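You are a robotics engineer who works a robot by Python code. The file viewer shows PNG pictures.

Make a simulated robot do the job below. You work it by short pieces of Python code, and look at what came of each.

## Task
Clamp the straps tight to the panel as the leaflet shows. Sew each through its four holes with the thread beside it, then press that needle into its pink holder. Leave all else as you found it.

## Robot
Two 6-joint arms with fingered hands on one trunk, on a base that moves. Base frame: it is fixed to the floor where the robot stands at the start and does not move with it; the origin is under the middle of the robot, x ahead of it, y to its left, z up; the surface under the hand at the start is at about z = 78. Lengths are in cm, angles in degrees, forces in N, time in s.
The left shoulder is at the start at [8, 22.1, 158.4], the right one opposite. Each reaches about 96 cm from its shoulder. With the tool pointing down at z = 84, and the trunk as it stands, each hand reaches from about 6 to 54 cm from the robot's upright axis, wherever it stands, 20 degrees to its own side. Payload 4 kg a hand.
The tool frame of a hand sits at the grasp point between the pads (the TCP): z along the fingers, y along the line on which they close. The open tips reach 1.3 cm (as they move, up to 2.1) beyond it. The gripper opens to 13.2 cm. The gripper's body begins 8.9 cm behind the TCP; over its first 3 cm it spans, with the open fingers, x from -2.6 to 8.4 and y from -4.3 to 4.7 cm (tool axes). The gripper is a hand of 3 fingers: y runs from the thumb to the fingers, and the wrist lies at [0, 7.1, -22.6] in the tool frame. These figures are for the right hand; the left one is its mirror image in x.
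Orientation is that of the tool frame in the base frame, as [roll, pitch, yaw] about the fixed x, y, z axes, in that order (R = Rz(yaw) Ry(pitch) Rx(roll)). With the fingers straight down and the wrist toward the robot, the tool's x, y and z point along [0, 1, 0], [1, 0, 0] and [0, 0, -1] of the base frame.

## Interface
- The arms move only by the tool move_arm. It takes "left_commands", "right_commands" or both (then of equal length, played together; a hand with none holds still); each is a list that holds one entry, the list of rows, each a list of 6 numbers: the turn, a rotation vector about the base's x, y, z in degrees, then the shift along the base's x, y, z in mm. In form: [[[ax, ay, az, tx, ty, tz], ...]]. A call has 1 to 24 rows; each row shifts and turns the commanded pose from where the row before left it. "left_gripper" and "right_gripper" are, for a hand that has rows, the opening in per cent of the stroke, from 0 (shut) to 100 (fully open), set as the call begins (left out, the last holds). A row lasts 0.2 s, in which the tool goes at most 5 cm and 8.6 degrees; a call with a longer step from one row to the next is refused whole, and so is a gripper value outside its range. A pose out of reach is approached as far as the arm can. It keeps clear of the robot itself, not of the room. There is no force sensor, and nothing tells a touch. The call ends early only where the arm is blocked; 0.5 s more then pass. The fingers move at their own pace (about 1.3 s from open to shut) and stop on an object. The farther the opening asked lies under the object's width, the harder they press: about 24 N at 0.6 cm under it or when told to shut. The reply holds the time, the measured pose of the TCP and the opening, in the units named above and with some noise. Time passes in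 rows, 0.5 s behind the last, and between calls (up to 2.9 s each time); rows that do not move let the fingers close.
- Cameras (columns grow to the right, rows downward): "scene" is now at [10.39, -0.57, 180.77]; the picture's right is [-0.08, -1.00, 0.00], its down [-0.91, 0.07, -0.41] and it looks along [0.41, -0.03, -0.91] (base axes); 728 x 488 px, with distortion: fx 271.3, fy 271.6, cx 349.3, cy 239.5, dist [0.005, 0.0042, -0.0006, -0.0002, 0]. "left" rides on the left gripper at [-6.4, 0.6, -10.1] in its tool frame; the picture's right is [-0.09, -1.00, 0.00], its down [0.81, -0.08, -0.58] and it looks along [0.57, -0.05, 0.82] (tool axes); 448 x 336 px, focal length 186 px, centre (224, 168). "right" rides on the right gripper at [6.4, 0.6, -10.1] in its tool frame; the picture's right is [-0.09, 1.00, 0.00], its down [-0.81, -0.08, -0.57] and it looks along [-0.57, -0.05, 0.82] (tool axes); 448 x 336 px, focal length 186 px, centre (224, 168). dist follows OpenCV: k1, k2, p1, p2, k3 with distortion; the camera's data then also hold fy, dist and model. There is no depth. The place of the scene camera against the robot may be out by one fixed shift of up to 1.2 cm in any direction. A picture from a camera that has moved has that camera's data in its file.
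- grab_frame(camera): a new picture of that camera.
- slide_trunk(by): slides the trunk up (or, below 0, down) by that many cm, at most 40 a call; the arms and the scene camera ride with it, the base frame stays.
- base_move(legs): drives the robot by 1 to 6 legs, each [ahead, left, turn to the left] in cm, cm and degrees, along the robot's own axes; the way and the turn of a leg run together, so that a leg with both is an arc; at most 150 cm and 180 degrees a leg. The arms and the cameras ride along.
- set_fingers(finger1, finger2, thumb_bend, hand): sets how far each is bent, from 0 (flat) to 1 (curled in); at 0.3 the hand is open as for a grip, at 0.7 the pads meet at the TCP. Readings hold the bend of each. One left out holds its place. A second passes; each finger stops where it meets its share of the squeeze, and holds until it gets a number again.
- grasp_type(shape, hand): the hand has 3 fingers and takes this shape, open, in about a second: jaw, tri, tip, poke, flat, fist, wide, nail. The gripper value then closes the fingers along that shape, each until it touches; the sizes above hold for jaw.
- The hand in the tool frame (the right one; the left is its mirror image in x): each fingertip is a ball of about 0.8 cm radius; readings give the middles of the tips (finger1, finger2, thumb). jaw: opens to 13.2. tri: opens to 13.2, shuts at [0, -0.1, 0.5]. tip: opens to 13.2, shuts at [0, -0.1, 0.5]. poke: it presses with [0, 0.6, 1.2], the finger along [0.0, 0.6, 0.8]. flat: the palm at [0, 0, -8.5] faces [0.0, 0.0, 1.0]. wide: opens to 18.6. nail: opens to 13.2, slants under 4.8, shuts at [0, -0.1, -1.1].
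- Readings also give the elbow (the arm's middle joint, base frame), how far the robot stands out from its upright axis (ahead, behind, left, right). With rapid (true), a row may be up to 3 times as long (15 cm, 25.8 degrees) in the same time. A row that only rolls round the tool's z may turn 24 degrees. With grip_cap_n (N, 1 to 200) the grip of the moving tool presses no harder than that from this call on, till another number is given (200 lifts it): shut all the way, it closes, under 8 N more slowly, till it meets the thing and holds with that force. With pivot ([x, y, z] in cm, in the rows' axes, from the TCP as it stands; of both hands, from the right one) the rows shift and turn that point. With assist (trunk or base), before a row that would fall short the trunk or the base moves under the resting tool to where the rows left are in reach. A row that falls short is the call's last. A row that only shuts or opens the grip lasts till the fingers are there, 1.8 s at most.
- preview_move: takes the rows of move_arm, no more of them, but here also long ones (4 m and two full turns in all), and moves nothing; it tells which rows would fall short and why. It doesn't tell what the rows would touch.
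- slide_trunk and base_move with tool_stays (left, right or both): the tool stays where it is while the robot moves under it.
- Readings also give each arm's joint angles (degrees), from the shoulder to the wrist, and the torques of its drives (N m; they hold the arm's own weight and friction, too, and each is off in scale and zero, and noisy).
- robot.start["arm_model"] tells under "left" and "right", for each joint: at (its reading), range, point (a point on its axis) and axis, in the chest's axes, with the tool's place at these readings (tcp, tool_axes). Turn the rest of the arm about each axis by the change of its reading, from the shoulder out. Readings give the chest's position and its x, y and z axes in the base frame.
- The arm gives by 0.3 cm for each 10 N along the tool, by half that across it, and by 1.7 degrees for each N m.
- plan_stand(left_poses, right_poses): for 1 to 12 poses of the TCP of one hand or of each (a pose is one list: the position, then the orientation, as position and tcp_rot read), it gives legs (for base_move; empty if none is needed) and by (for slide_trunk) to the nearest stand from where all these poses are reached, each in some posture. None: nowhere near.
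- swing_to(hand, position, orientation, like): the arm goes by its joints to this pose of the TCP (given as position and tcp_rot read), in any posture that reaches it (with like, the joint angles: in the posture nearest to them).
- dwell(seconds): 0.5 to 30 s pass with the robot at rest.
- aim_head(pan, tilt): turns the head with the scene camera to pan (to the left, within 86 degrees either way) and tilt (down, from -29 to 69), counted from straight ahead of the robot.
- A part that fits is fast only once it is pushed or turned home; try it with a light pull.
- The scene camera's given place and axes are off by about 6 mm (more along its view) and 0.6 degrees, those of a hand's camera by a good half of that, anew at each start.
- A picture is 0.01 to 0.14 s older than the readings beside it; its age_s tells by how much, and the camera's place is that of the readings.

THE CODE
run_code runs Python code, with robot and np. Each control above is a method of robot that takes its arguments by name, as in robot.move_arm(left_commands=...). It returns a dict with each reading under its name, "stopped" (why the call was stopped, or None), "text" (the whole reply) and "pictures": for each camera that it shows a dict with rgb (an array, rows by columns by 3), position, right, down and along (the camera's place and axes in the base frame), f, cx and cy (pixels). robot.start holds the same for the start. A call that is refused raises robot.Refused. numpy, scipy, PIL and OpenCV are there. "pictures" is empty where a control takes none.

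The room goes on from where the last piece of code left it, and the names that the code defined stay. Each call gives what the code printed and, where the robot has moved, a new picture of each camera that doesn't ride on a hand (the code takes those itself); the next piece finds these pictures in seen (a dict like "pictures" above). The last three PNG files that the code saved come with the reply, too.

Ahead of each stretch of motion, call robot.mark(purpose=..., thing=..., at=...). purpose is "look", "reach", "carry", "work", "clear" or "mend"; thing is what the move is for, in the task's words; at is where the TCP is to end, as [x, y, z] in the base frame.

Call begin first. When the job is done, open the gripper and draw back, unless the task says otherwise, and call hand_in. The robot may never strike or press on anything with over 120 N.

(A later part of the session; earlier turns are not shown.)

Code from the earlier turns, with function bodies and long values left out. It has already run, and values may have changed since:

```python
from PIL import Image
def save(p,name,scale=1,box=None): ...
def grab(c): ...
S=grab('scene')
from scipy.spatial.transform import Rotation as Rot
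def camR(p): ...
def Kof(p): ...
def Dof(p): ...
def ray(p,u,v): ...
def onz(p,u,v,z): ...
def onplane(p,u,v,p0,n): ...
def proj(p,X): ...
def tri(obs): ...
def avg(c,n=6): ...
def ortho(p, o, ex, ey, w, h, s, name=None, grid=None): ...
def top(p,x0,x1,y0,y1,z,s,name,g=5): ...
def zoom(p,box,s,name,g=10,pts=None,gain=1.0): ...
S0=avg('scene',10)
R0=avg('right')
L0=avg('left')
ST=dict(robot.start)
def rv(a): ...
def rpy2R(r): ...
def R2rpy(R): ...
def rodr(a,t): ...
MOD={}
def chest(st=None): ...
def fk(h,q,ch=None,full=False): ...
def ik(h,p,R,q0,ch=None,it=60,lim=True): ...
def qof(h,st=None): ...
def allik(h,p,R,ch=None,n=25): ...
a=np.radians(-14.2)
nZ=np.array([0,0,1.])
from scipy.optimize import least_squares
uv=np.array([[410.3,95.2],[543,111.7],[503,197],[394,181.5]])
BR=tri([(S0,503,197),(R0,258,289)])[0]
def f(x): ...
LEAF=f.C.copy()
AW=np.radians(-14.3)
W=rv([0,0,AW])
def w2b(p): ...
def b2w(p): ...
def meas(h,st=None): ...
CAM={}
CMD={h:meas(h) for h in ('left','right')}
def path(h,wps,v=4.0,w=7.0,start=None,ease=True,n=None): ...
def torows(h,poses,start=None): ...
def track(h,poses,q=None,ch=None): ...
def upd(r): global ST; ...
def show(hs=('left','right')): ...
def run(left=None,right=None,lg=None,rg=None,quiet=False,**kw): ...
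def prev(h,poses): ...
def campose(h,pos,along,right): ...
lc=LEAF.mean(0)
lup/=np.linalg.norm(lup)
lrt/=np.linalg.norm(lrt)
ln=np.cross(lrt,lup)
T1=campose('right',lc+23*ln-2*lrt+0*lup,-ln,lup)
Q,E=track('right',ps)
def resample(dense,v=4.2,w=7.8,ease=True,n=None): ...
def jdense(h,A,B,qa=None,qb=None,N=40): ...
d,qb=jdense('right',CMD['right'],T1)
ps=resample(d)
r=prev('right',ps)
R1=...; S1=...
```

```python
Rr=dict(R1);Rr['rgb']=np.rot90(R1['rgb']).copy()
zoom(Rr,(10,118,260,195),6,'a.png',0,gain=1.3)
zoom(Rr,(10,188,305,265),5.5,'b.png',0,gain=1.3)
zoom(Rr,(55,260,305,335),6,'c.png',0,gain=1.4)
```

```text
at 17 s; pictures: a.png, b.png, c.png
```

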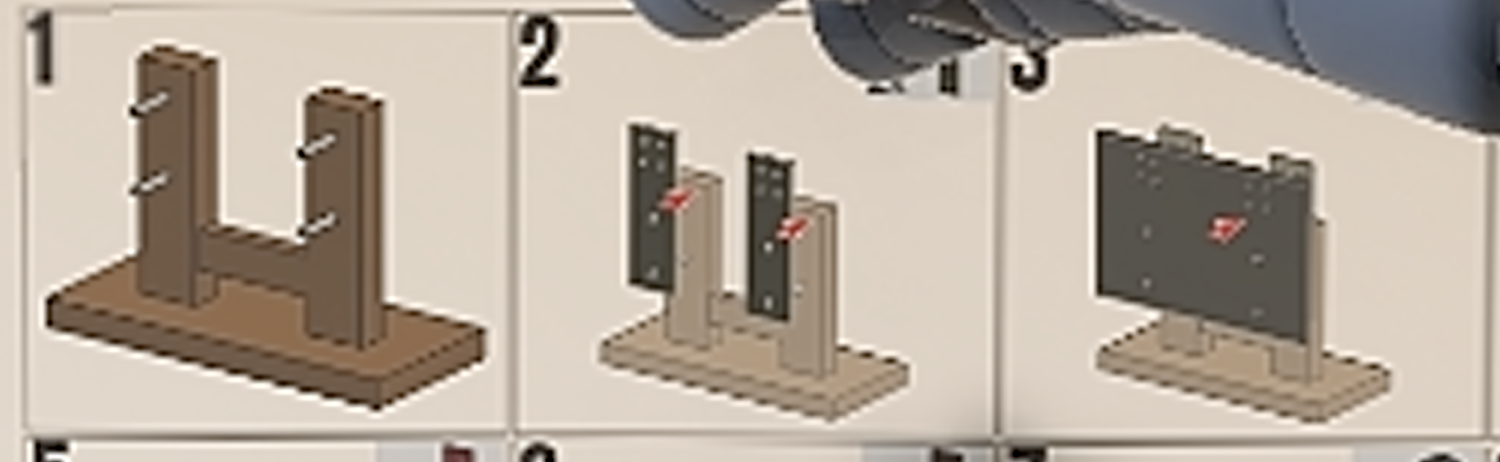

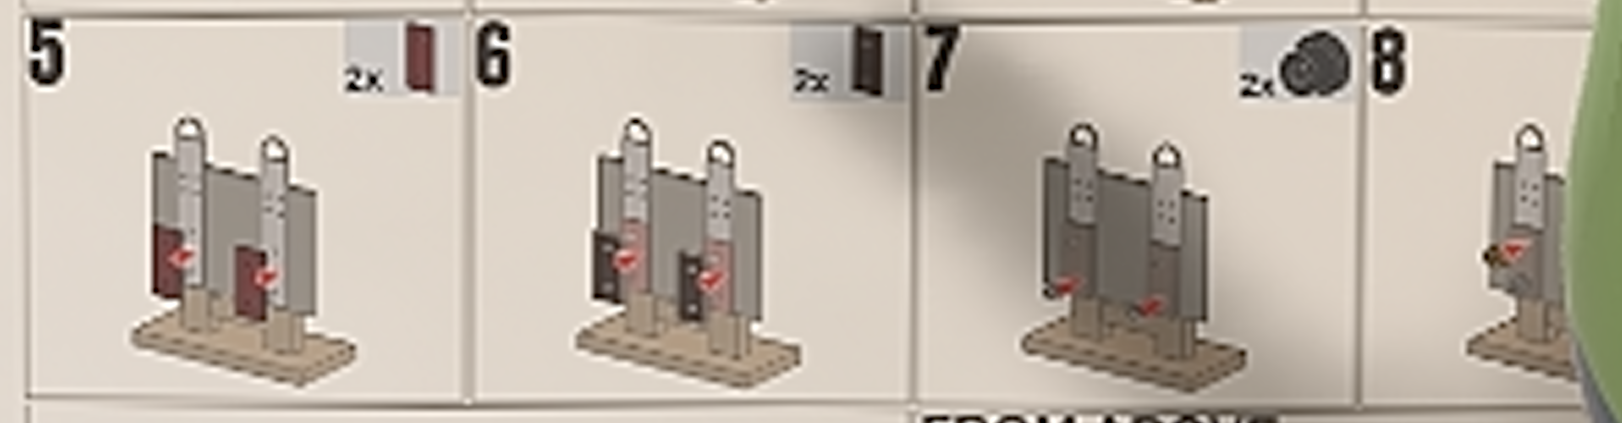

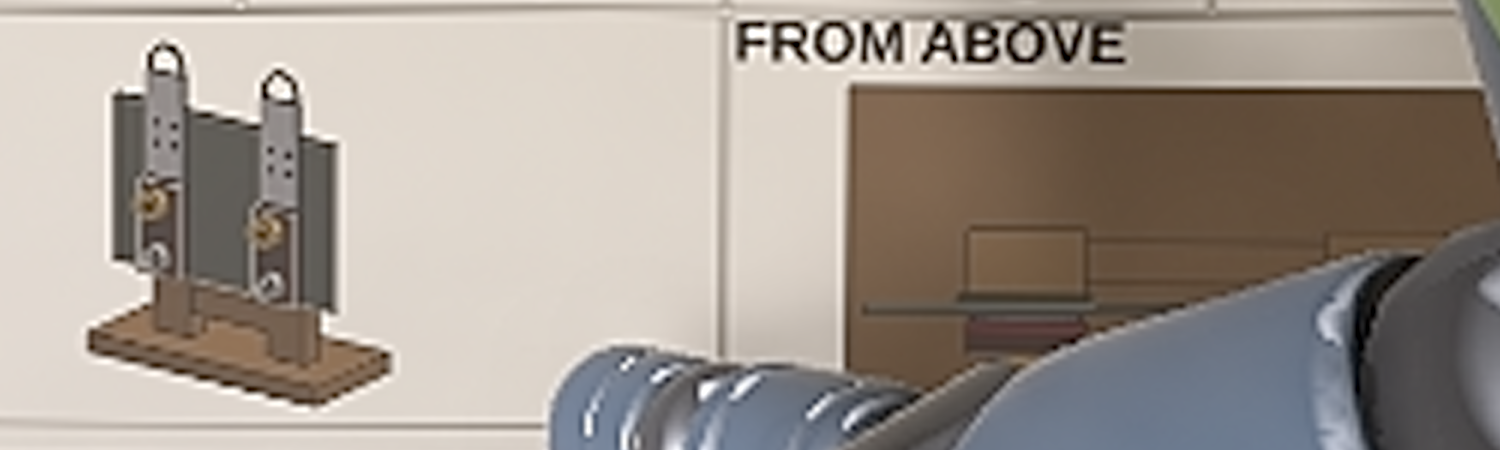

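```python
def Rx(d): return rv([np.radians(d),0,0])
def Ry(d): return rv([0,np.radians(d),0])
def Rz(d): return rv([0,0,np.radians(d)])
DN=np.array([[0,1,0],[1,0,0],[0,0,-1.]]).T   # tool down, y forward, in W
def PW(p,R): return (w2b(p),W@R)
def chW(bx,by,cz,hd=0): return (w2b([bx+0.55,by,cz]),W@Rz(hd)@Ry(0.21))
def marg(h,q): rg=MOD[h]['rng']; return np.minimum(q-rg[:,0],rg[:,1]-q).min()
def sol(h,p,R,ch,seed=(0,40,50,0,-100,0)):
    q,e=ik(h,*PW(p,R),seed,ch,lim=False,it=100); return q,e
for bx in (0,8,14):
  for cz in (158.4,150):
    ch=chW(bx,-10,cz);print('bx',bx,'cz',cz)
    for nm,p,R in [('strip',(60,27,92),DN),('panel',(66,20,95),DN),('strap',(61,10,97),DN),('red',(49,30,85),DN),('nut',(43,12,81),DN),('jigL',(68,-8,100),DN),('jigR',(68,-20,100),DN),('jigR low',(67,-20,93),DN),('jigR hi',(68,-20,105),DN),('capR',(66,-20,85),Ry(-90)@DN)]:
        q,e=sol('left',p,R,ch);print('  ',nm,q.round(0),round(e,2))
```

```text
bx 0 cz 158.4
   strip [  14.   46.   17.   -9. -101.  -13.] 3.22
   panel [   7.   53.   10.   -4. -101.   -6.] 5.0
   strap [  -2.   45.   26.    1. -111.    2.] 0.01
   red [ 20.  39.  12. -13. -90. -16.] 0.1
   nut [  -0.   16.   45.    0. -101.    0.] 0.0
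   jigL [ -17.   58.   10.   10. -104.   15.] 6.18
   jigR [ -26.   59.   10.   15. -101.   23.] 9.44
   jigR low [-26.  55.  10.  15. -96.  22.] 11.63
   jigR hi [ -26.   59.   17.   15. -110.   25.] 8.1
   capR [-40.  29.  15. -54. -17.  82.] 9.2
bx 0 cz 150
   strip [  14.   43.   36.  -10. -118.  -16.] 0.0
   panel [   7.   54.   21.   -5. -114.   -7.] 1.28
   strap [  -2.   38.   54.    2. -131.    3.] 0.01
   red [  20.   23.   57.  -15. -118.  -23.] 0.0
   nut [  -0.    8.   71.    0. -120.    0.] 0.0
   jigL [ -17.   58.   22.   11. -117.   18.] 3.15
   jigR [ -26.   59.   22.   16. -116.   27.] 6.88
   jigR low [ -26.   58.   15.   15. -105.   25.] 8.41
   jigR hi [ -26.   59.   29.   18. -122.   29.] 4.92
   capR [-42.  36.   9. -82. -26. 111.] 3.07
bx 8 cz 158.4
   strip [  16.   29.   46.  -11. -113.  -17.] 0.0
   panel [   8.   38.   35.   -5. -113.   -8.] 0.0
   strap [  -2.   23.   63.    2. -126.    3.] 0.0
   red [  24.   15.   55.  -16. -106.  -23.] 0.0
   nut [  -0.    1.   65.    0. -106.    0.] 0.0
   jigL [ -19.   51.   19.   13. -108.   19.] 0.0
   jigR [-29.  65.  -7.  17. -89.  23.] 3.15
   jigR low [ -29.   45.   26.   17. -104.   27.] 6.45
   jigR hi [-29.  66.  -2.  18. -99.  26.] 1.84
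   capR [-49.  29.   8. -88. -24. 124.] 5.86
bx 8 cz 150
   strip [  16.   24.   67.  -14. -130.  -21.] 0.0
   panel [   8.   33.   59.   -7. -131.  -10.] 0.0
   strap [  -2.   22.   78.    2. -141.    4.] 0.0
   red [  24.   10.   76.  -18. -122.  -29.] 0.0
   nut [  -0.   -5.   86.    0. -122.    0.] 0.0
   jigL [ -19.   42.   50.   16. -130.   25.] 0.0
   jigR [ -29.   58.   20.   19. -113.   31.] 0.53
   jigR low [-29.  64.  -3.  17. -96.  25.] 2.52
   jigR hi [ -29.   56.   33.   22. -123.   35.] 0.0
   capR [-49.  25.  24. -75. -37. 109.] 0.0
bx 14 cz 158.4
   strip [  18.   16.   65.  -13. -119.  -21.] 0.0
   panel [   9.   23.   60.   -7. -123.  -10.] 0.0
   strap [  -3.   13.   79.    2. -131.    3.] 0.0
   red [  28.    5.   68.  -18. -108.  -28.] 0.0
   nut [  -0.   -8.   75.    0. -106.    0.] 0.0
   jigL [ -21.   32.   55.   16. -124.   25.] 0.0
   jigR [ -31.   48.   25.   20. -107.   31.] 0.0
   jigR low [-32.  54.   3.  19. -91.  26.] 2.72
   jigR hi [ -31.   43.   44.   23. -120.   37.] 0.0
   capR [-56.  22.  17. -79. -34. 121.] 4.06
bx 14 cz 150
   strip [  18.   15.   82.  -16. -134.  -25.] 0.01
   panel [   9.   22.   76.   -8. -137.  -13.] 0.0
   strap [  -3.   13.   92.    3. -145.    4.] 0.0
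   red [  28.    1.   87.  -21. -123.  -34.] 0.0
   nut [  -0.  -14.   95.    0. -121.    0.] 0.0
   jigL [ -21.   31.   70.   20. -137.   31.] 0.01
   jigR [ -31.   42.   52.   24. -126.   40.] 0.0
   jigR low [ -32.   42.   38.   22. -115.   35.] 0.0
   jigR hi [ -31.   42.   60.   27. -134.   45.] 0.0
   capR [-56.  14.  42. -65. -44. 101.] 0.0
at 17 s; pictures: none, as the robot has not moved
```

```python
FL=Rz(180)@DN
def best(h,p,R,ch):
    s=allik(h,*PW(p,R),ch,n=14)
    return [(q.round(0).astype(int).tolist(),int(marg(h,q))) for q in s]
for bx,by,cz in ((4,-10,158.4),(4,-10,145),(4,-10,130),(10,-14,145)):
    ch=chW(bx,by,cz);print('bx',bx,by,'cz',cz)
    for nm,p,R in [('strip',(60,27,92),FL),('panel',(66,20,95),FL),('strap',(61,10,97),FL),('red',(49,30,85),FL),('nut',(43,12,81),FL),('jigL',(68,-8,100),FL),('jigR',(68,-20,100),FL),('jigR low',(67,-20,93),FL),('capR',(66,-20,85),Ry(-90)@DN)]:
        print('  ',nm,best('left',p,R,ch))
```

```text
bx 4 -10 cz 158.4
   strip [([20, 10, 74, 18, -47, 152], 19), ([20, 10, 74, -162, 47, -28], 1)]
   panel [([10, 16, 71, 8, -47, 167], 4)]
   strap []
   red [([31, -1, 75, 30, -42, 132], 39), ([31, -1, 75, -150, 42, -48], 13)]
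   nut []
   jigL [([-22, 24, 67, 163, 55, 28], 1), ([-22, 24, 67, -17, -55, -152], 19)]
   jigR [([-33, 36, 48, 153, 52, 44], 10), ([-33, 36, 48, -27, -52, -136], 36)]
   jigR low [([-34, 43, 21, 142, 36, 59], 19), ([-34, 43, 21, -38, -36, -121], 19)]
   capR []
bx 4 -10 cz 145
   strip [([20, 9, 97, 14, -69, 159], 12)]
   panel [([10, 16, 93, 7, -69, 170], 1)]
   strap []
   red [([31, -5, 102, 22, -63, 145], 26), ([31, -5, 102, -158, 63, -35], 5)]
   nut []
   jigL [([-22, 26, 86, -15, -75, -159], 13)]
   jigR [([-33, 35, 71, 158, 73, 33], 5), ([-33, 35, 71, -22, -73, -147], 25)]
   jigR low [([-34, 32, 64, 156, 64, 38], 7), ([-34, 32, 64, -24, -64, -142], 30)]
   capR [([-46, 20, 43, -59, -40, 85], 41), ([-46, 20, 43, 121, 40, -95], 41)]
bx 4 -10 cz 130
   strip [([20, 18, 112, 13, -92, 165], 7)]
   panel []
   strap []
   red [([31, 0, 122, 19, -87, 154], 17), ([31, 0, 122, -161, 87, -26], 3)]
   nut []
   jigL [([-22, 36, 97, -14, -95, -164], 8)]
   jigR [([-33, 44, 82, 159, 91, 26], 4), ([-33, 44, 82, -21, -91, -154], 18)]
   jigR low [([-34, 38, 81, 159, 84, 29], 5), ([-34, 38, 81, -21, -84, -151], 21)]
   capR [([-46, 11, 83, -39, -60, 55], 54), ([-46, 11, 83, 141, 60, -125], 23)]
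bx 10 -14 cz 145
   strip [([28, 3, 104, 19, -72, 152], 20), ([28, 3, 104, -161, 72, -28], 2)]
   panel [([16, 9, 103, 11, -73, 164], 7)]
   strap []
   red [([42, -9, 105, 28, -67, 134], 38), ([42, -9, 105, -152, 68, -47], 11)]
   nut [([12, -30, 114, 11, -46, 163], 9)]
   jigL [([-21, 16, 102, -13, -80, -162], 10)]
   jigR [([-33, 24, 90, 159, 80, 31], 4), ([-33, 24, 90, -21, -80, -149], 22)]
   jigR low [([-34, 20, 84, 158, 70, 35], 6), ([-34, 20, 84, -22, -70, -145], 27)]
   capR [([-48, 6, 63, -54, -44, 80], 59), ([-48, 6, 63, 126, 44, -100], 38)]
at 17 s; pictures: none, as the robot has not moved
```

```python
HZ=Ry(-90)@DN   # tool forward, y up
HL=Rx(-90)@HZ; HR=Rx(90)@HZ
print(HL,HR)
for bx,by,cz in ((2,-4,140),(6,-4,140),(6,-4,130),(6,-8,135)):
    ch=chW(bx,by,cz);print('bx',bx,by,'cz',cz)
    for nm,p,R in [('strip',(60,27,90),HL),('strap',(61,10,92),HL),('red',(49,30,85),HL),('nut',(43,12,81),DN),('nutS',(43,12,81),Rz(90)@DN),('nutS',(43,30,81),Rz(90)@DN),('jigL',(68,-8,95),HL),('jigR',(68,-20,95),HL),('jigR low',(67,-20,88),HL)]:
        print('  ',nm,best('left',p,R,ch))
    for nm,p,R in [('panel',(66,19,93),FL),('panelJ',(68,-14,99),FL),('jigR',(68,-20,88),HR)]:
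        print('  R',nm,best('right',p,R,ch))
    for nm,p,R in [('panel',(66,19,93),FL),('panelJ',(68,-14,99),FL)]:
        print('  L',nm,best('left',p,R,ch))
```

```text
[[ 0.  0.  1.]
 [ 0.  1. -0.]
 [-1.  0. -0.]] [[ 0.  0.  1.]
 [ 0. -1.  0.]
 [ 1.  0. -0.]]
bx 2 -4 cz 140
   strip [([30, -6, 82, 95, -71, -16], 44)]
   strap [([-2, -12, 91, 104, -39, -18], 53), ([-2, -12, 91, -76, 39, 162], 10)]
   red [([49, -13, 78, 90, -89, -24], 25), ([49, -13, 78, -90, 89, 156], 16)]
   nut []
   nutS [([2, -8, 106, 40, -97, 94], 17), ([2, -8, 106, -140, 97, -86], 17)]
   nutS []
   jigL [([-28, 5, 78, 120, -14, -31], 43), ([-28, 5, 78, -60, 14, 149], 22)]
   jigR [([-41, 16, 63, 6, 11, 84], 60)]
   jigR low [([-42, 22, 42, 4, 26, 86], 39)]
  R panel [([-43, 54, 33, 150, 59, 52], 14), ([-43, 54, 33, -30, -59, -128], 31)]
  R panelJ [([-13, 27, 91, -9, -80, -168], 3)]
  R jigR [([2, 1, 70, 110, -45, -27], 54), ([2, 1, 70, -70, 45, 153], 19)]
  L panel []
  L panelJ [([-32, 40, 70, 159, 75, 31], 4), ([-32, 40, 70, -21, -75, -149], 23)]
bx 6 -4 cz 140
   strip [([34, -11, 86, 94, -75, -16], 40)]
   strap [([-2, -18, 95, 106, -39, -20], 47), ([-2, -18, 95, -74, 39, 160], 12)]
   red [([57, -16, 81, 87, -96, -25], 18), ([57, -16, 81, -93, 96, 155], 17)]
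   nut []
   nutS [([2, -14, 112, 40, -97, 94], 17), ([2, -14, 112, -140, 97, -86], 17)]
   nutS []
   jigL [([-31, -1, 85, 125, -11, -35], 39), ([-31, -1, 85, -55, 11, 145], 27)]
   jigR [([-45, 11, 70, 28, 10, 62], 62), ([-45, 11, 70, -152, -10, -117], 11)]
   jigR low [([-46, 15, 52, 14, 24, 77], 49)]
  R panel [([-45, 45, 50, 150, 67, 50], 13), ([-45, 45, 50, -30, -67, -130], 41)]
  R panelJ [([-14, 22, 100, -9, -83, -168], 4)]
  R jigR [([2, -5, 77, 109, -45, -26], 54), ([2, -5, 77, -71, 45, 154], 18)]
  L panel []
  L panelJ [([-34, 34, 80, 158, 80, 32], 5), ([-34, 34, 80, -22, -80, -148], 23)]
bx 6 -4 cz 130
   strip [([34, -15, 107, 90, -74, 2], 40)]
   strap [([-2, -21, 115, 85, -38, 6], 32)]
   red [([57, -22, 104, 89, -97, -9], 18)]
   nut []
   nutS [([2, -11, 126, 43, -110, 105], 4), ([2, -11, 126, -137, 110, -75], 4)]
   nutS []
   jigL [([-31, -2, 103, 40, -14, 51], 44), ([-31, -2, 103, -140, 14, -129], 23)]
   jigR [([-45, 9, 89, -28, -10, 118], 54), ([-45, 9, 89, 152, 10, -62], 12)]
   jigR low [([-46, 9, 78, -118, -6, -152], 20), ([-46, 9, 78, 62, 6, 28], 61)]
  R panel [([-45, 48, 62, 153, 80, 42], 11), ([-45, 47, 62, -27, -80, -138], 34)]
  R panelJ [([-14, 30, 106, -9, -97, -170], 1)]
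  R jigR [([2, -10, 99, 91, -42, -2], 48)]
  L panel []
  L panelJ [([-34, 41, 86, 159, 92, 27], 5), ([-34, 41, 86, -21, -92, -153], 18)]
bx 6 -8 cz 135
   strip [([40, -10, 94, 91, -80, -6], 34)]
   strap [([7, -20, 105, 94, -47, -6], 41)]
   red [([62, -15, 89, 87, -101, -16], 13)]
   nut []
   nutS [([10, -13, 119, 42, -109, 93], 6), ([10, -13, 119, -138, 109, -87], 6)]
   nutS []
   jigL [([-26, -5, 97, 81, -15, 10], 49), ([-26, -5, 97, -99, 15, -170], 1)]
   jigR [([-41, 5, 86, -25, -1, 115], 57), ([-41, 5, 86, -29, -1, 119], 53), ([-41, 5, 86, 155, 1, -65], 9), ([-41, 5, 86, 148, 1, -58], 15)]
   jigR low [([-42, 6, 73, 8, 11, 82], 65)]
  R panel [([-47, 53, 44, 150, 70, 51], 14), ([-47, 53, 44, -30, -70, -129], 42)]
  R panelJ [([-19, 27, 101, -12, -90, -165], 6)]
  R jigR [([-5, -8, 89, 103, -36, -16], 57), ([-5, -8, 89, -77, 36, 164], 8)]
  L panel []
  L panelJ [([-31, 34, 89, 161, 88, 25], 3), ([-31, 34, 89, -19, -88, -155], 17)]
at 17 s; pictures: none, as the robot has not moved
```

```python
for bx,by,cz in ((2,-8,140),(2,-8,145),(5,-8,145),(5,-8,150),(5,-5,148),(8,-8,148),(2,-10,143)):
    ch=chW(bx,by,cz);print('bx',bx,by,'cz',cz)
    o=[]
    for nm,p,R in [('red',(49,30,85),HL),('redpre',(43,30,87),HL),('jigL',(68,-8,95),HL),('jigLpre',(62,-8,95),HL),('jigR',(68,-20,97),HL),('jigRpre',(62,-20,97),HL),('jigR low',(67,-20,88),HL)]:
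        q,e=sol('left',p,R,ch,(-10,0,70,90,-40,0));o.append('%s %s%s'%(nm,q.round(0).astype(int)[2:],'!' if e>.1 else ''))
    for nm,p,R in [('panel',(66,17,93),FL),('panelJ',(68,-14,99),FL)]:
        q,e=sol('right',p,R,ch,(-30,30,70,-20,-70,-150));o.append('%s %s%s'%(nm,q.round(0).astype(int)[2:],'!' if e>.1 else ''))
    print('  ',' '.join(o))
for u,v,z in [(305,350,25),(395,350,25),(350,336,25),(424,321,0),(460,301,70),(490,304,78)]: print(b2w(onz(S1,u,v,z)))
zoom(S1,(240,260,540,400),4,'a.png',20,gain=1.6)
```

```text
bx 2 -8 cz 140
   red [ 74  88 -94 -24] redpre [  83   84 -104  -22] jigL [ 82 110 -18 -21] jigLpre [ 91 114 -14 -25] jigR [ 74 153  -6 -63] jigRpre [83 37  4 53] jigR low [ 51 175 -23 -86] panel [  12  -35  -51 -120] panelJ [  89  -11  -79 -164]
bx 2 -8 cz 145
   red [ 58  88 -94 -34] redpre [  70   82 -103  -31] jigL [ 70 131 -23 -44] jigLpre [ 80 138 -19 -49] jigR [ 61 170 -15 -80] jigRpre [  72  192  -13 -101] jigR low [ 21 177 -42 -88] panel [  30  -32  -54 -124]! panelJ [  84  -12  -72 -163]
bx 5 -8 cz 145
   red [ 61  85 -98 -34] redpre [  71   79 -109  -32] jigL [ 75 134 -21 -46] jigLpre [ 84 144 -18 -55] jigR [ 67 179 -13 -89] jigRpre [  76  206  -13 -115] jigR low [ 36 181 -35 -91] panel [  16  -37  -50 -116] panelJ [  91  -12  -75 -162]
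bx 5 -8 cz 150
   red [ 38  83 -96 -48] redpre [  53   75 -106  -43] jigL [ 61 147 -29 -61] jigLpre [ 71 156 -26 -68] jigR [ 52 179 -24 -89] jigRpre [  63  195  -22 -104] jigR low [  1 180 -55 -90]! panel [  30  -34  -51 -120]! panelJ [  85  -13  -67 -161]
bx 5 -5 cz 148
   red [ 54  86 -95 -41] redpre [  65   78 -105  -38] jigL [ 64 152 -24 -64] jigLpre [ 74 164 -21 -75] jigR [ 53 188 -21 -97] jigRpre [  64  206  -20 -114] jigR low [  9 184 -49 -93]! panel [  28  -35  -52 -121] panelJ [  90  -10  -70 -165]
bx 8 -8 cz 148
   red [  52   80 -102  -42] redpre [  62   72 -113  -40] jigL [ 72 146 -24 -59] jigLpre [ 80 160 -22 -71] jigR [ 64 188 -18 -98] jigRpre [  73  209  -19 -117] jigR low [ 24 185 -44 -94] panel [  27  -36  -54 -117] panelJ [  94  -13  -73 -161]
bx 2 -10 cz 143
   red [ 62  87 -96 -30] redpre [  73   82 -105  -27] jigL [ 76 119 -23 -31] jigLpre [ 86 124 -20 -35] jigR [ 70 155 -11 -65] jigRpre [ 79 182  -8 -92] jigR low [ 43 172 -30 -83] panel [  30  -31  -56 -124]! panelJ [  85  -13  -75 -161]
[12.09 26.23 25.  ]
[ 20.22 -20.95  25.  ]
[23.08  3.83 25.  ]
[ 42.25 -41.26   0.  ]
[ 40.19 -38.47  70.  ]
[ 38.8  -46.61  78.  ]
at 17 s; pictures: a.png
```

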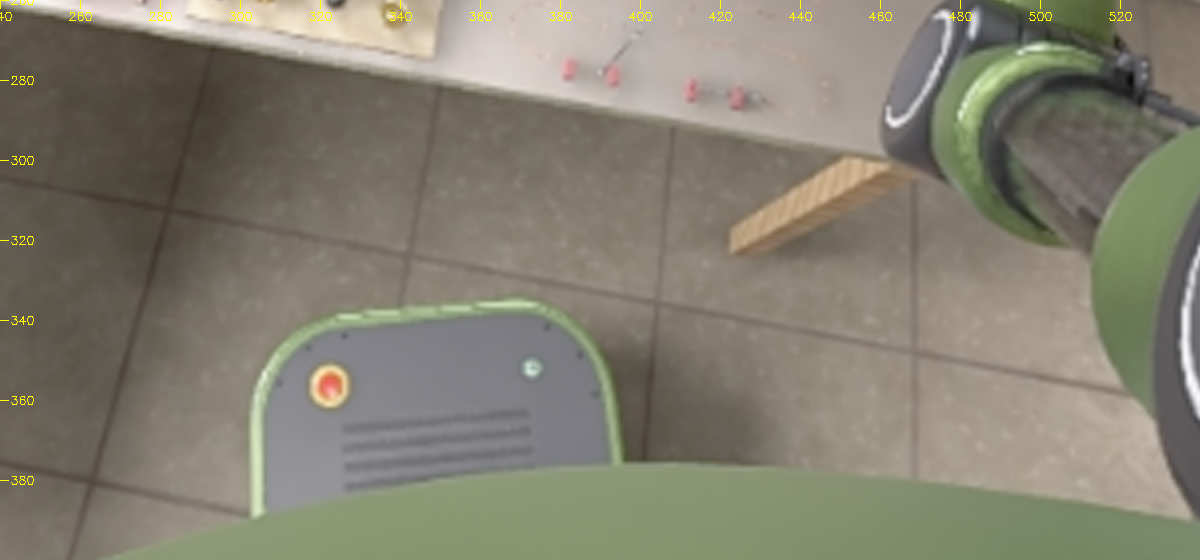

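```python
for bx,by,cz in ((4,-8,128),(4,-8,122),(4,-8,116),(4,-12,122),(0,-12,122),(0,-14,128),(0,-8,120)):
    ch=chW(bx,by,cz);print('bx',bx,by,'cz',cz)
    o=[]
    for nm,p,R in [('red',(49,30,85),HL),('redpre',(43,30,87),HL),('jigL',(68,-8,95),HL),('jigLpre',(62,-8,95),HL),('jigR',(68,-20,97),HL),('jigRpre',(62,-20,97),HL),('jigR low',(67,-20,88),HL)]:
        q,e=sol('left',p,R,ch,(-10,0,70,40,-40,40));o.append('%s %s%s'%(nm,q.round(0).astype(int)[2:],'!' if e>.1 else ''))
    for nm,p,R in [('panel',(66,17,93),FL),('panelJ',(68,-14,99),FL)]:
        q,e=sol('right',p,R,ch,(-30,30,70,-20,-70,-150));o.append('%s %s%s'%(nm,q.round(0).astype(int)[2:],'!' if e>.1 else ''))
    print('  ',' '.join(o))
S2=avg('scene',8)
ims=[zoom(p,(360,240,450,295),6,None) for p in (S,S0,S1,S2)]
Image.fromarray(np.vstack([np.hstack(ims[:2]),np.hstack(ims[2:])])).save('a.png')
zoom(S2,(365,185,460,260),12,'b.png',gain=1.3)
print(robot.grab_frame(camera='scene')['text'][:100])
```

```text
bx 4 -8 cz 128
   red [103  89 -98  -4] redpre [ 109   90 -110   -1] jigL [106  49 -21  42] jigLpre [114  40 -18  52] jigR [ 97   4 -16  86] jigRpre [106 -15 -18 104] jigR low [85 15 -1 75] panel [  53  -28  -78 -136] panelJ [ 100  -12  -97 -167]
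bx 4 -8 cz 122
   red [113  91 -98   6] redpre [ 120   93 -110    9] jigL [114  35 -29  59] jigLpre [122  26 -27  67] jigR [105   2 -25  88] jigRpre [113 -10 -27  99] jigR low [ 95   1 -11  89] panel [  56  -27  -84 -139] panelJ [ 101  -12 -104 -169]
bx 4 -8 cz 116
   red [123  92 -97  17] redpre [ 129   97 -109   20] jigL [120  27 -37  68] jigLpre [129  19 -37  75] jigR [111   2 -35  88] jigRpre [119  -8 -37  96] jigR low [103   1 -21  89] panel [  58  -27  -89 -142] panelJ [ 100  -12 -110 -170]
bx 4 -12 cz 122
   red [ 109   91 -102    7] redpre [ 115   94 -112   11] jigL [116  44 -32  51] jigLpre [125  39 -30  55] jigR [109  12 -27  79] jigRpre [118   0 -28  90] jigR low [ 99  22 -13  69] panel [  42  -29  -79 -134] panelJ [  98  -14 -103 -166]
bx 0 -12 cz 122
   red [106  91 -96   7] redpre [ 113   93 -105   11] jigL [110  48 -33  47] jigLpre [119  42 -32  52] jigR [103  19 -26  72] jigRpre [112   8 -27  83] jigR low [ 93  36 -13  55] panel [  16  -30  -65 -129]! panelJ [  89  -13  -98 -166]
bx 0 -14 cz 128
   red [ 93  90 -97  -3] redpre [ 101   90 -107    1] jigL [103  65 -30  29] jigLpre [112  61 -28  32] jigR [ 98  35 -19  57] jigRpre [107  20 -18  71] jigR low [ 85  84 -10   6] panel [  -3  -33  -53 -120]! panelJ [  86  -14  -91 -163]
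bx 0 -8 cz 120
   red [113  90 -91  10] redpre [ 121   93 -101   13] jigL [110  36 -32  58] jigLpre [119  29 -31  65] jigR [101   9 -27  82] jigRpre [110  -1 -29  91] jigR low [ 91  15 -13  75] panel [  43  -26  -78 -139] panelJ [  92  -11 -101 -169]
taken
at 22 s; pictures: a.png, b.png
```

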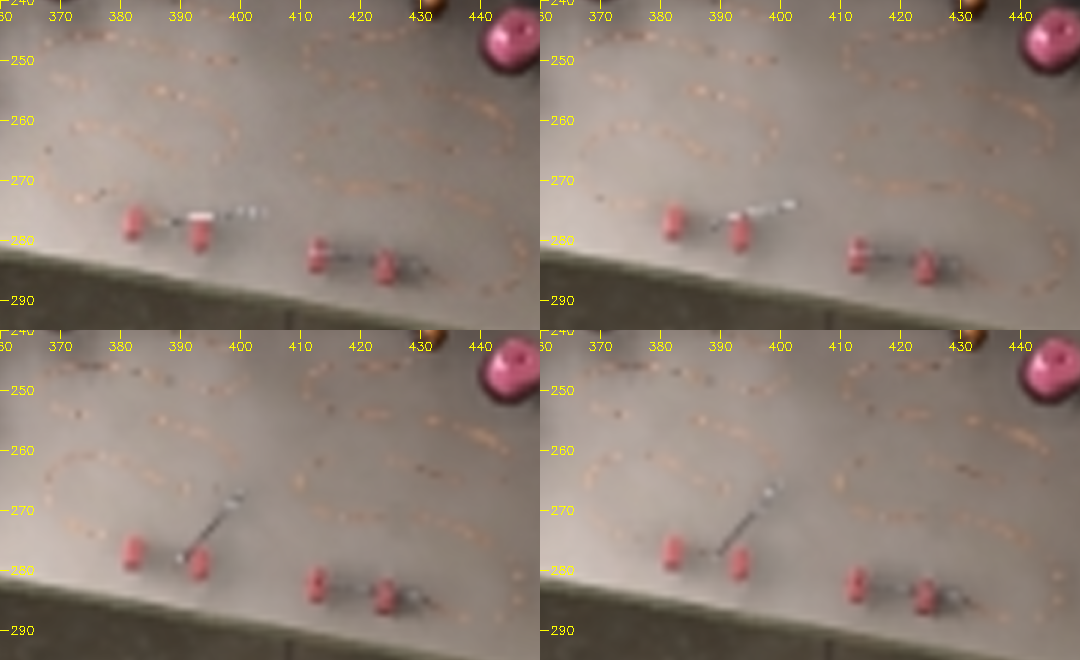

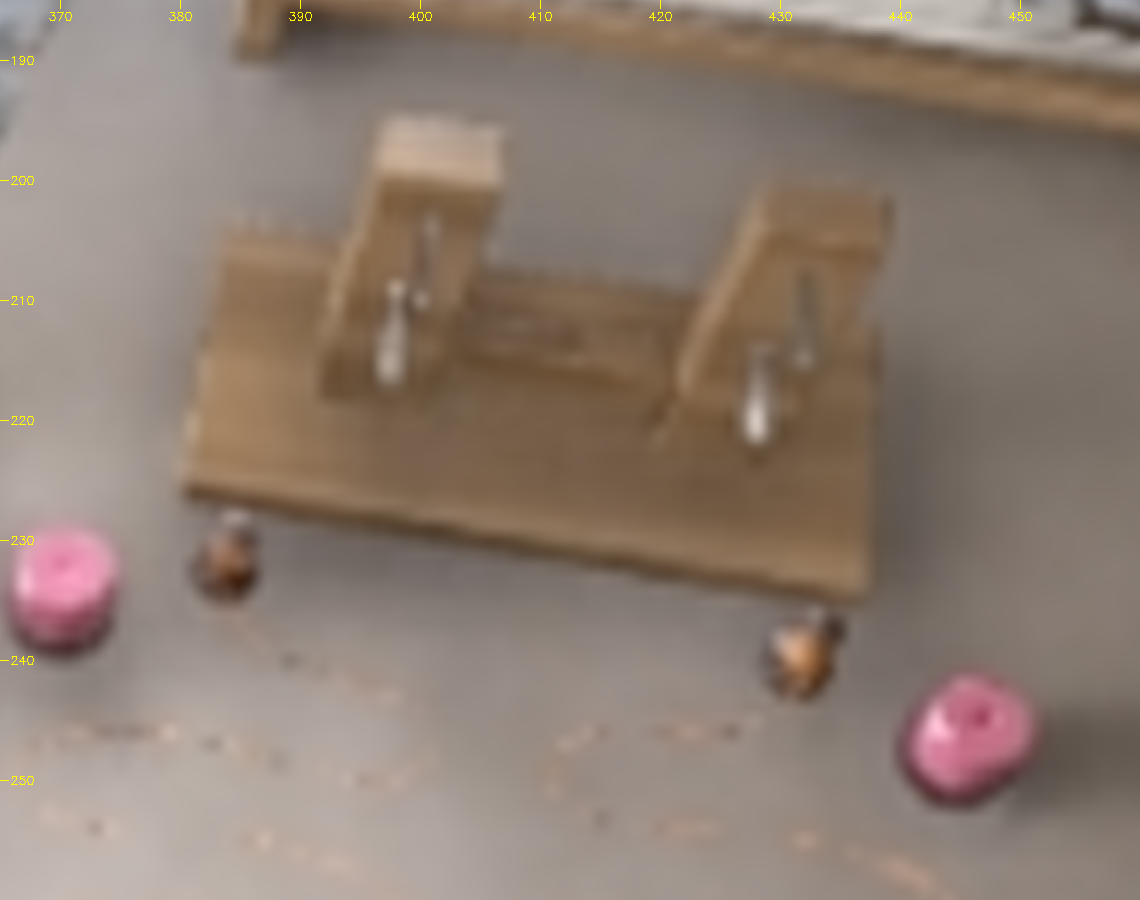

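```python
TL=PW((44,21,96),HL)
d,qb=jdense('left',CMD['left'],TL,qb=np.array([10,0,60,90,-80,-40.]));print(qb)
psL=resample(d);print([b2w(p[0]).round(1).tolist() for p in psL])
print([b2w(p[0]+p[1]@[0,-7.5,.4]).round(0).tolist() for p in psL])
print([b2w(p[0]+p[1]@[0,7.5,.4]).round(0).tolist() for p in psL])
OBS=np.array([[-1,0,0],[0,0,1],[0,1,0.]]).T
TR=PW((60,-30,106),Rz(-35)@OBS)
d,qr=jdense('right',CMD['right'],TR);print(qr)
psR=resample(d)
for ch in (chW(3,-10,158.4),chW(3,-10,145),chW(3,-10,132),chW(3,-10,118)):
    qb,e=ik('left',*TL,qb,ch,lim=False);qr,e2=ik('right',*TR,qr,ch,lim=False);q3,e3=ik('right',*CMD['right'],qof('right'),ch,lim=False);print(qb,e,qr,e2,q3,e3)
print(ik('right',*PW((63,-33,94),OBS),qr,ch,lim=False))
r=prev('left',psL)
```

```text
[ -0.44 -11.76  61.49 115.27 -63.25 -46.35]
[[53.6, 37.2, 96.7], [53.5, 33.9, 94.6], [53.4, 30.6, 93.0], [53.3, 27.5, 91.8], [53.1, 24.6, 91.1], [53.0, 21.9, 90.7], [52.9, 19.6, 90.6], [52.6, 17.7, 90.9], [52.4, 16.3, 91.4], [52.0, 15.4, 92.1], [51.4, 15.0, 92.9], [50.7, 15.1, 93.7], [49.7, 15.7, 94.5], [48.5, 16.8, 95.1], [47.0, 18.2, 95.6], [45.1, 20.0, 95.9], [44.0, 21.0, 96.0]]
[[46.0, 35.0, 96.0], [46.0, 32.0, 94.0], [46.0, 28.0, 92.0], [46.0, 25.0, 91.0], [46.0, 22.0, 90.0], [46.0, 19.0, 89.0], [47.0, 16.0, 89.0], [47.0, 13.0, 89.0], [47.0, 11.0, 90.0], [47.0, 10.0, 90.0], [47.0, 9.0, 91.0], [47.0, 9.0, 92.0], [47.0, 9.0, 93.0], [47.0, 10.0, 94.0], [46.0, 11.0, 95.0], [45.0, 13.0, 96.0], [44.0, 13.0, 96.0]]
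[[61.0, 39.0, 96.0], [61.0, 36.0, 95.0], [61.0, 33.0, 93.0], [60.0, 30.0, 92.0], [60.0, 27.0, 92.0], [60.0, 25.0, 92.0], [59.0, 23.0, 92.0], [59.0, 22.0, 92.0], [58.0, 21.0, 93.0], [57.0, 20.0, 94.0], [56.0, 20.0, 94.0], [55.0, 21.0, 95.0], [53.0, 22.0, 96.0], [51.0, 24.0, 96.0], [49.0, 25.0, 96.0], [46.0, 27.0, 96.0], [44.0, 28.0, 96.0]]
[  54.92   12.02   68.27   49.67  -88.02 -101.04]
[ 56.75 -12.72  62.49  85.61 -95.14 -40.45] 0.0002708913478007182 [ 24.47   3.73  78.84  50.57 -77.18 -88.97] 3.861621336741608e-05 [  3.22  21.55  77.95  23.93 -85.9  -32.42] 5.026106209231471e-05
[ 56.75 -25.27  98.57  88.03 -96.45 -16.82] 0.007823172163780394 [ 24.47   2.85 102.36  48.9  -91.92 -71.67] 0.0007715457033303019 [   3.22   26.45   93.35   24.69 -104.43  -24.07] 0.000110431512701233
[ 56.74 -29.71 123.45  90.43 -96.73   3.75] 0.0005114577672089398 [  24.47    9.55  117.14   51.51 -105.78  -55.  ] 0.00018226900940829084 [   3.23   37.02  100.09   27.84 -119.99  -15.82] 0.002057292382320545
[ 56.73 -25.24 144.73  93.31 -95.86  29.64] 0.00042645011974235523 [  24.48   24.59  124.96   59.35 -118.9   -34.68] 0.00034518886600145107 [   3.23   52.95   98.97   33.44 -132.76   -6.46] 0.0003195608953982982
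(array([  24.32,   35.12,   80.8 ,   57.76, -124.38,  -83.27]), np.float64(0.001757103903030235))
every row is in reach
left fingertips at the last pose, as now bent (base frame): [[49.9, 16.6, 97.4], [49.9, 16.6, 95.0], [46.2, 2.2, 96.2]]
at 25 s; pictures: scene
```

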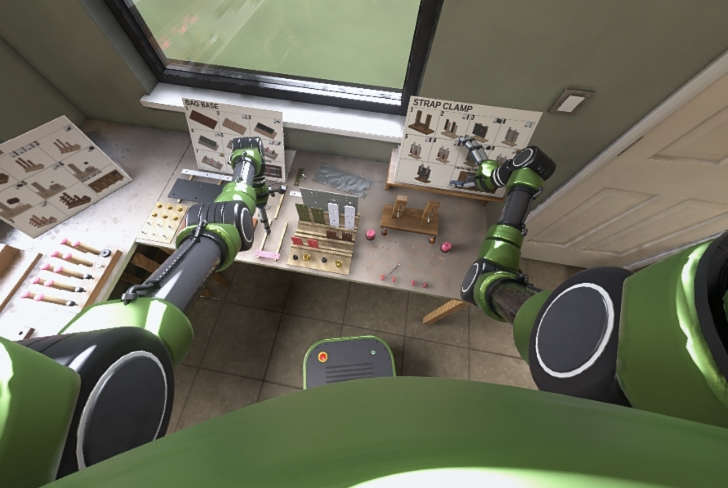

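```python
def lookW(h,c,tgt,roll,off=10):
    a=np.array(tgt,float)-c;a/=np.linalg.norm(a)
    r=np.cross(a,[0,0,1.]);r/=np.linalg.norm(r);r=rv(a*np.radians(roll))@r
    a2=rv(-r*np.radians(off))@a
    return campose(h,np.array(c,float),a2,r)
for roll in range(-180,180,30):
    p,R=lookW('right',np.array([55,-42,97.]),[66,-17,89],roll,0)
    o=[]
    for cz in (158.4,140,120):
        q,e=sol('right',p,R,chW(3,-10,cz),(20,20,80,40,-90,-60));o.append((q.round(0).astype(int).tolist(),round(e,1)))
    print(roll,p.round(0),(p+R@[0,7.1,-22.6]).round(0),o)
psL=path('left',[PW((46,30,100),Rot.from_rotvec(0.45*Rot.from_matrix(HL@DN.T).as_rotvec()).as_matrix()@Rz(8)@DN),TL],v=4.2,w=7.8)
Q,E=track('left',psL);print(Q,E)
```

```text
-180 [ 60. -32.  93.] [ 47. -42. 110.] [([16, 2, 76, 47, -36, -191], np.float64(0.0)), ([16, 1, 109, 29, -62, -165], np.float64(0.0)), ([16, 17, 127, 26, -92, -149], np.float64(0.0))]
-150 [ 59. -32.  93.] [ 54. -45. 112.] [([16, 12, 66, 29, -56, -158], np.float64(0.0)), ([16, 11, 99, 24, -84, -144], np.float64(0.0)), ([16, 26, 114, 26, -112, -131], np.float64(0.0))]
-120 [ 59. -32.  93.] [ 60. -48. 110.] [([18, 29, 38, 27, -68, -144], np.float64(0.0)), ([18, 21, 82, 26, -100, -128], np.float64(0.0)), ([18, 33, 99, 32, -126, -113], np.float64(0.0))]
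-90 [ 59. -31.  94.] [ 64. -51. 106.] [([20, 41, 12, 28, -74, -131], np.float64(4.1)), ([20, 30, 60, 31, -111, -114], np.float64(0.0)), ([20, 35, 85, 43, -136, -92], np.float64(0.0))]
-60 [ 59. -31.  94.] [ 65. -54.  99.] [([22, 44, 1, 30, -93, -118], np.float64(10.6)), ([22, 40, 32, 38, -116, -102], np.float64(0.0)), ([22, 35, 74, 63, -141, -65], np.float64(0.0))]
-30 [ 59. -31.  94.] [ 62. -55.  92.] [([24, 41, 0, 35, -110, -103], np.float64(15.4)), ([24, 47, 7, 47, -120, -90], np.float64(2.3)), ([24, 30, 72, 89, -140, -30], np.float64(0.0))]
0 [ 60. -32.  94.] [ 57. -54.  88.] [([27, 36, 0, 46, -126, -85], np.float64(18.4)), ([25, 41, 7, 67, -129, -62], np.float64(2.0)), ([25, 21, 78, 112, -129, 4], np.float64(0.0))]
30 [ 60. -32.  94.] [ 51. -52.  86.] [([27, 31, 0, 79, -132, -47], np.float64(15.5)), ([26, 21, 39, 103, -124, -10], np.float64(0.0)), ([26, 10, 90, 122, -108, 31], np.float64(0.0))]
60 [ 60. -32.  94.] [ 45. -49.  88.] [([26, 27, 2, 109, -120, -12], np.float64(8.8)), ([26, 5, 65, 120, -101, 25], np.float64(0.0)), ([26, 0, 105, 122, -83, 55], np.float64(0.0))]
90 [ 60. -32.  94.] [ 41. -45.  92.] [([24, 22, 8, 125, -100, 12], np.float64(2.0)), ([24, -7, 86, 121, -72, 53], np.float64(0.0)), ([24, -7, 120, 106, -58, 87], np.float64(0.0))]
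120 [ 60. -32.  93.] [ 40. -43.  99.] [([20, 1, 56, 127, -60, -308], np.float64(0.0)), ([20, -11, 102, 102, -45, -270], np.float64(0.0)), ([20, -5, 130, 68, -48, -221], np.float64(0.0))]
150 [ 60. -32.  93.] [ 42. -42. 106.] [([17, -3, 73, 99, -33, -260], np.float64(0.0)), ([17, -8, 110, 56, -41, -207], np.float64(0.0)), ([17, 4, 133, 36, -66, -175], np.float64(0.0))]
[[   3.06   39.6    37.57    1.52 -115.     -2.01]
 [   4.77   31.42   52.75    8.13 -115.     -0.43]
 [   6.56   25.05   63.28   14.95 -115.      1.58]
 [   8.4    19.36   71.46   21.69 -115.      3.45]
 [  10.25   14.01   78.05   28.19 -115.      4.84]
 [  12.1     8.83   83.43   34.37 -113.76    5.49]
 [  13.91    3.8    87.68   40.29 -109.99    5.28]
 [  15.13   -0.29   89.14   45.64 -104.31    3.91]
 [  15.86   -3.84   89.01   51.03  -97.85    1.49]
 [  16.11   -7.03   87.9    56.91  -91.28   -1.95]
 [  15.72   -9.72   85.77   63.58  -84.74   -6.49]
 [  14.49  -11.79   82.57   71.44  -78.41  -12.27]
 [  12.16  -13.1    78.24   80.94  -72.53  -19.53]
 [   8.42  -13.48   72.67   92.63  -67.49  -28.64]
 [   2.97  -12.68   65.64  107.03  -64.03  -39.92]
 [  -0.44  -11.76   61.49  115.27  -63.26  -46.35]] [0.37 2.32 2.72 2.18 0.99 0.   0.   0.   0.   0.   0.   0.   0.01 0.01 0.   0.  ]
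at 25 s; pictures: none, as the robot has not moved
```

```python
def jbez(h,A,B,qm=None,qb=None,N=60,qa=None):
    qa,ea=ik(h,*A,qof(h) if qa is None else qa,lim=False);qb,eb=ik(h,*B,qa if qb is None else qb,lim=False,it=200)
    assert ea<.1 and eb<.1,(ea,eb)
    qc=(qa+qb)/2 if qm is None else 2*np.array(qm)-(qa+qb)/2
    d=[fk(h,(1-s)**2*qa+2*s*(1-s)*qc+s*s*qb) for s in np.linspace(0,1,N)];d[0]=A;d[-1]=B
    return d
def rep(h,ps,tips=((0,-7.5,.4),(0,7.5,.4)),q=None,ch=None):
    Q,E=track(h,ps,q,ch)
    for (p,R),q,e in zip(ps,Q,E): print(b2w(p).round(1),*[b2w(p+R@np.array(t)).round(0) for t in tips],'wr',b2w(p+R@[0,7.1,-22.6]).round(0),q.round(0),round(e,1))
psL=resample(jbez('left',CMD['left'],TL,qm=[8,12,67,47,-92,-12],qb=np.array([0,-12,61,115,-63,-46.])))
rep('left',psL)
p,R=lookW('right',np.array([54,-43,99.]),[66,-17,89],-155,0);OB=PW(p,R)
print(sol('right',p,R,chW(3,-10,120),(16,20,114,26,-100,-140)))
psR=resample(jbez('right',CMD['right'],OB,qb=np.array([45,10,66,29,-56,-158.])))
rep('right',psR)
```

```text
[54.1 38.7 97.2] [47. 37. 97.] [61. 41. 97.] wr [ 60.  41. 120.] [   3.   44.   28.    1. -110.   -2.] 0.0
[54.8 38.1 96.2] [48. 36. 95.] [62. 41. 97.] wr [ 58.  42. 119.] [   4.   39.   36.    6. -108.   -2.] 0.0
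[55.3 37.  95.5] [49. 34. 94.] [62. 40. 97.] wr [ 56.  43. 118.] [   6.   34.   43.   12. -106.   -3.] 0.0
[55.6 35.4 95.2] [49. 32. 93.] [62. 39. 97.] wr [ 53.  43. 118.] [   7.   30.   50.   18. -104.   -4.] 0.0
[55.7 33.6 95.2] [50. 30. 93.] [62. 37. 97.] wr [ 51.  43. 117.] [   7.   25.   55.   24. -101.   -5.] 0.0
[55.7 31.4 95.6] [50. 27. 93.] [62. 35. 98.] wr [ 49.  42. 115.] [  8.  21.  59.  31. -99.  -7.] 0.0
[55.5 29.2 96.2] [50. 25. 93.] [61. 33. 99.] wr [ 46.  42. 114.] [  8.  17.  63.  37. -96.  -9.] 0.0
[55.1 27.  97. ] [50. 22. 94.] [ 61.  31. 100.] wr [ 44.  41. 113.] [  8.  13.  66.  44. -93. -11.] 0.0
[54.6 24.8 97.9] [50. 20. 95.] [ 60.  30. 101.] wr [ 42.  40. 112.] [  8.  10.  68.  51. -90. -14.] 0.0
[53.9 22.9 98.9] [50. 17. 96.] [ 59.  28. 101.] wr [ 40.  38. 110.] [  7.   7.  70.  59. -87. -17.] 0.0
[53.1 21.2 99.9] [50. 15. 97.] [ 57.  27. 102.] wr [ 38.  37. 108.] [  7.   3.  70.  66. -84. -20.] 0.0
[ 52.1  20.  100.6] [49. 14. 98.] [ 56.  26. 103.] wr [ 35.  36. 106.] [  6.   0.  71.  74. -81. -24.] 0.0
[ 50.9  19.3 100.9] [48. 12. 99.] [ 54.  26. 103.] wr [ 33.  34. 104.] [  5.  -3.  70.  83. -77. -28.] 0.0
[ 49.4  19.2 100.6] [48. 12. 99.] [ 52.  26. 102.] wr [ 30.  32. 102.] [  4.  -6.  68.  92. -73. -33.] 0.0
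[47.6 19.6 99.4] [47. 12. 99.] [ 49.  27. 100.] wr [27. 31. 99.] [  2.  -8.  66. 101. -69. -38.] 0.0
[45.3 20.4 97.4] [45. 13. 97.] [46. 28. 98.] wr [23. 29. 97.] [  0. -11.  63. 111. -65. -44.] 0.0
[44. 21. 96.] [44. 13. 96.] [44. 28. 96.] wr [21. 28. 96.] [ -0. -12.  61. 115. -63. -46.] 0.0
(array([  16.84,   26.77,  118.67,   22.92, -113.68, -134.1 ]), np.float64(0.007552906017950112))
[ 74.9 -22.6 111. ] [ 72. -23. 104.] [ 78. -22. 118.] wr [ 62. -35. 126.] [ 32.  21.  77.  27. -91. -49.] 0.0
[ 74.1 -22.7 110.6] [ 72. -24. 104.] [ 77. -21. 117.] wr [ 62. -36. 126.] [ 33.  21.  77.  27. -89. -58.] 0.0
[ 73.2 -22.8 110. ] [ 71. -24. 103.] [ 75. -21. 117.] wr [ 61. -37. 125.] [ 34.  20.  76.  27. -87. -67.] 0.0
[ 72.1 -23.  109.4] [ 71. -25. 102.] [ 74. -20. 116.] wr [ 61. -38. 124.] [ 35.  20.  75.  28. -85. -75.] 0.0
[ 71.  -23.3 108.6] [ 71. -26. 101.] [ 72. -20. 115.] wr [ 60. -38. 123.] [ 36.  19.  75.  28. -83. -84.] 0.0
[ 69.9 -23.7 107.7] [ 70. -26. 101.] [ 70. -20. 114.] wr [ 59. -39. 122.] [ 37.  19.  74.  29. -81. -93.] 0.0
[ 68.6 -24.2 106.6] [ 70. -27. 100.] [ 68. -20. 113.] wr [ 59. -40. 121.] [  38.   18.   73.   29.  -79. -102.] 0.0
[ 67.4 -24.8 105.5] [ 69. -28.  99.] [ 66. -21. 112.] wr [ 58. -40. 120.] [  39.   18.   73.   29.  -77. -110.] 0.0
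[ 66.1 -25.5 104.2] [ 69. -29.  98.] [ 64. -21. 110.] wr [ 57. -41. 120.] [  40.   17.   72.   30.  -75. -119.] 0.0
[ 64.9 -26.3 102.9] [ 68. -30.  97.] [ 62. -22. 108.] wr [ 56. -42. 119.] [  41.   17.   71.   30.  -73. -128.] 0.0
[ 63.6 -27.2 101.5] [ 67. -31.  96.] [ 60. -23. 106.] wr [ 56. -42. 118.] [  42.   16.   71.   30.  -71. -136.] 0.0
[ 62.4 -28.3 100. ] [ 67. -32.  95.] [ 58. -24. 104.] wr [ 55. -43. 117.] [  44.   16.   70.   31.  -69. -145.] 0.0
[ 61.2 -29.5  98.4] [ 66. -33.  94.] [ 56. -25. 102.] wr [ 54. -43. 116.] [  45.   15.   69.   31.  -67. -154.] 0.0
[ 60.  -30.8  96.9] [ 66. -34.  93.] [ 55. -27. 100.] wr [ 53. -44. 116.] [  46.   15.   68.   32.  -65. -163.] 0.0
[ 58.9 -32.3  95.4] [ 65. -36.  92.] [ 53. -28.  98.] wr [ 52. -44. 115.] [  47.   14.   68.   32.  -63. -171.] 0.0
[ 58.4 -33.   94.6] [ 65. -36.  92.] [ 52. -29.  97.] wr [ 52. -44. 114.] [  47.   14.   67.   32.  -62. -172.] 1.4
at 25 s; pictures: none, as the robot has not moved
```

```python
bst=[]
for roll in range(-165,-130,3):
  for off in (-15,-10,-5,0,5,10,15):
    p,R=lookW('right',np.array([54,-43,99.]),[66,-17,89],roll,off)
    ms=[]
    for ch in (chest(),chW(3,-10,158.4),chW(3,-10,121)):
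        q,e=sol('right',p,R,ch,(30,20,80,30,-80,-150));ms.append(marg('right',q)-100*e)
    bst.append((round(min(ms),1),roll,off,p.round(1)))
bst.sort(key=lambda x:-x[0]);print(bst[:8])
```

```text
[(np.float64(4.6), -144, 15, array([ 60.2, -33.2,  97.1])), (np.float64(3.9), -141, 15, array([ 60.3, -33.3,  97. ])), (np.float64(2.4), -138, 15, array([ 60.4, -33.3,  96.9])), (np.float64(2.3), -144, 10, array([ 59.6, -33. ,  96.2])), (np.float64(2.2), -147, 10, array([ 59.6, -33. ,  96.3])), (np.float64(1.9), -147, 15, array([ 60.1, -33.1,  97.1])), (np.float64(0.9), -147, 5, array([ 59. , -33. ,  95.4])), (np.float64(0.9), -135, 15, array([ 60.4, -33.4,  96.8]))]
at 25 s; pictures: none, as the robot has not moved
```

```python
p,R=lookW('right',np.array([54,-43,99.]),[66,-17,89],-144,15);OB=PW(p,R)
psR=resample(jbez('right',CMD['right'],OB,qb=np.array([45,10,66,29,-56,-158.])),n=len(psL))
print(track('right',psR)[1].max())
robot.mark(purpose='reach',thing='backing strip',at=TL[0].tolist())
r=run(left=psL,right=psR,lg=55)
La=avg('left');Ra=avg('right');Sa=avg('scene');STa=dict(ST)
save(La,'a.png',2.5);save(Ra,'b.png',2.5)
```

```text
0.0002200429036053245
t 29.7
left W [43.9  20.91 96.44] err [-0.1  -0.09  0.44] rot err [0.29 0.07 0.2 ] gap 7.25 q [ -0.4 -13.1  63.9 114.8 -62.6 -45.4]
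right W [ 60.09 -33.3   97.08] err [-0.11 -0.1   0.03] rot err [0.19 0.2  0.23] gap 13.2 q [  51.1   17.5   61.8   40.5  -65.7 -166.5]
at 30 s; pictures: scene, a.png, b.png
```

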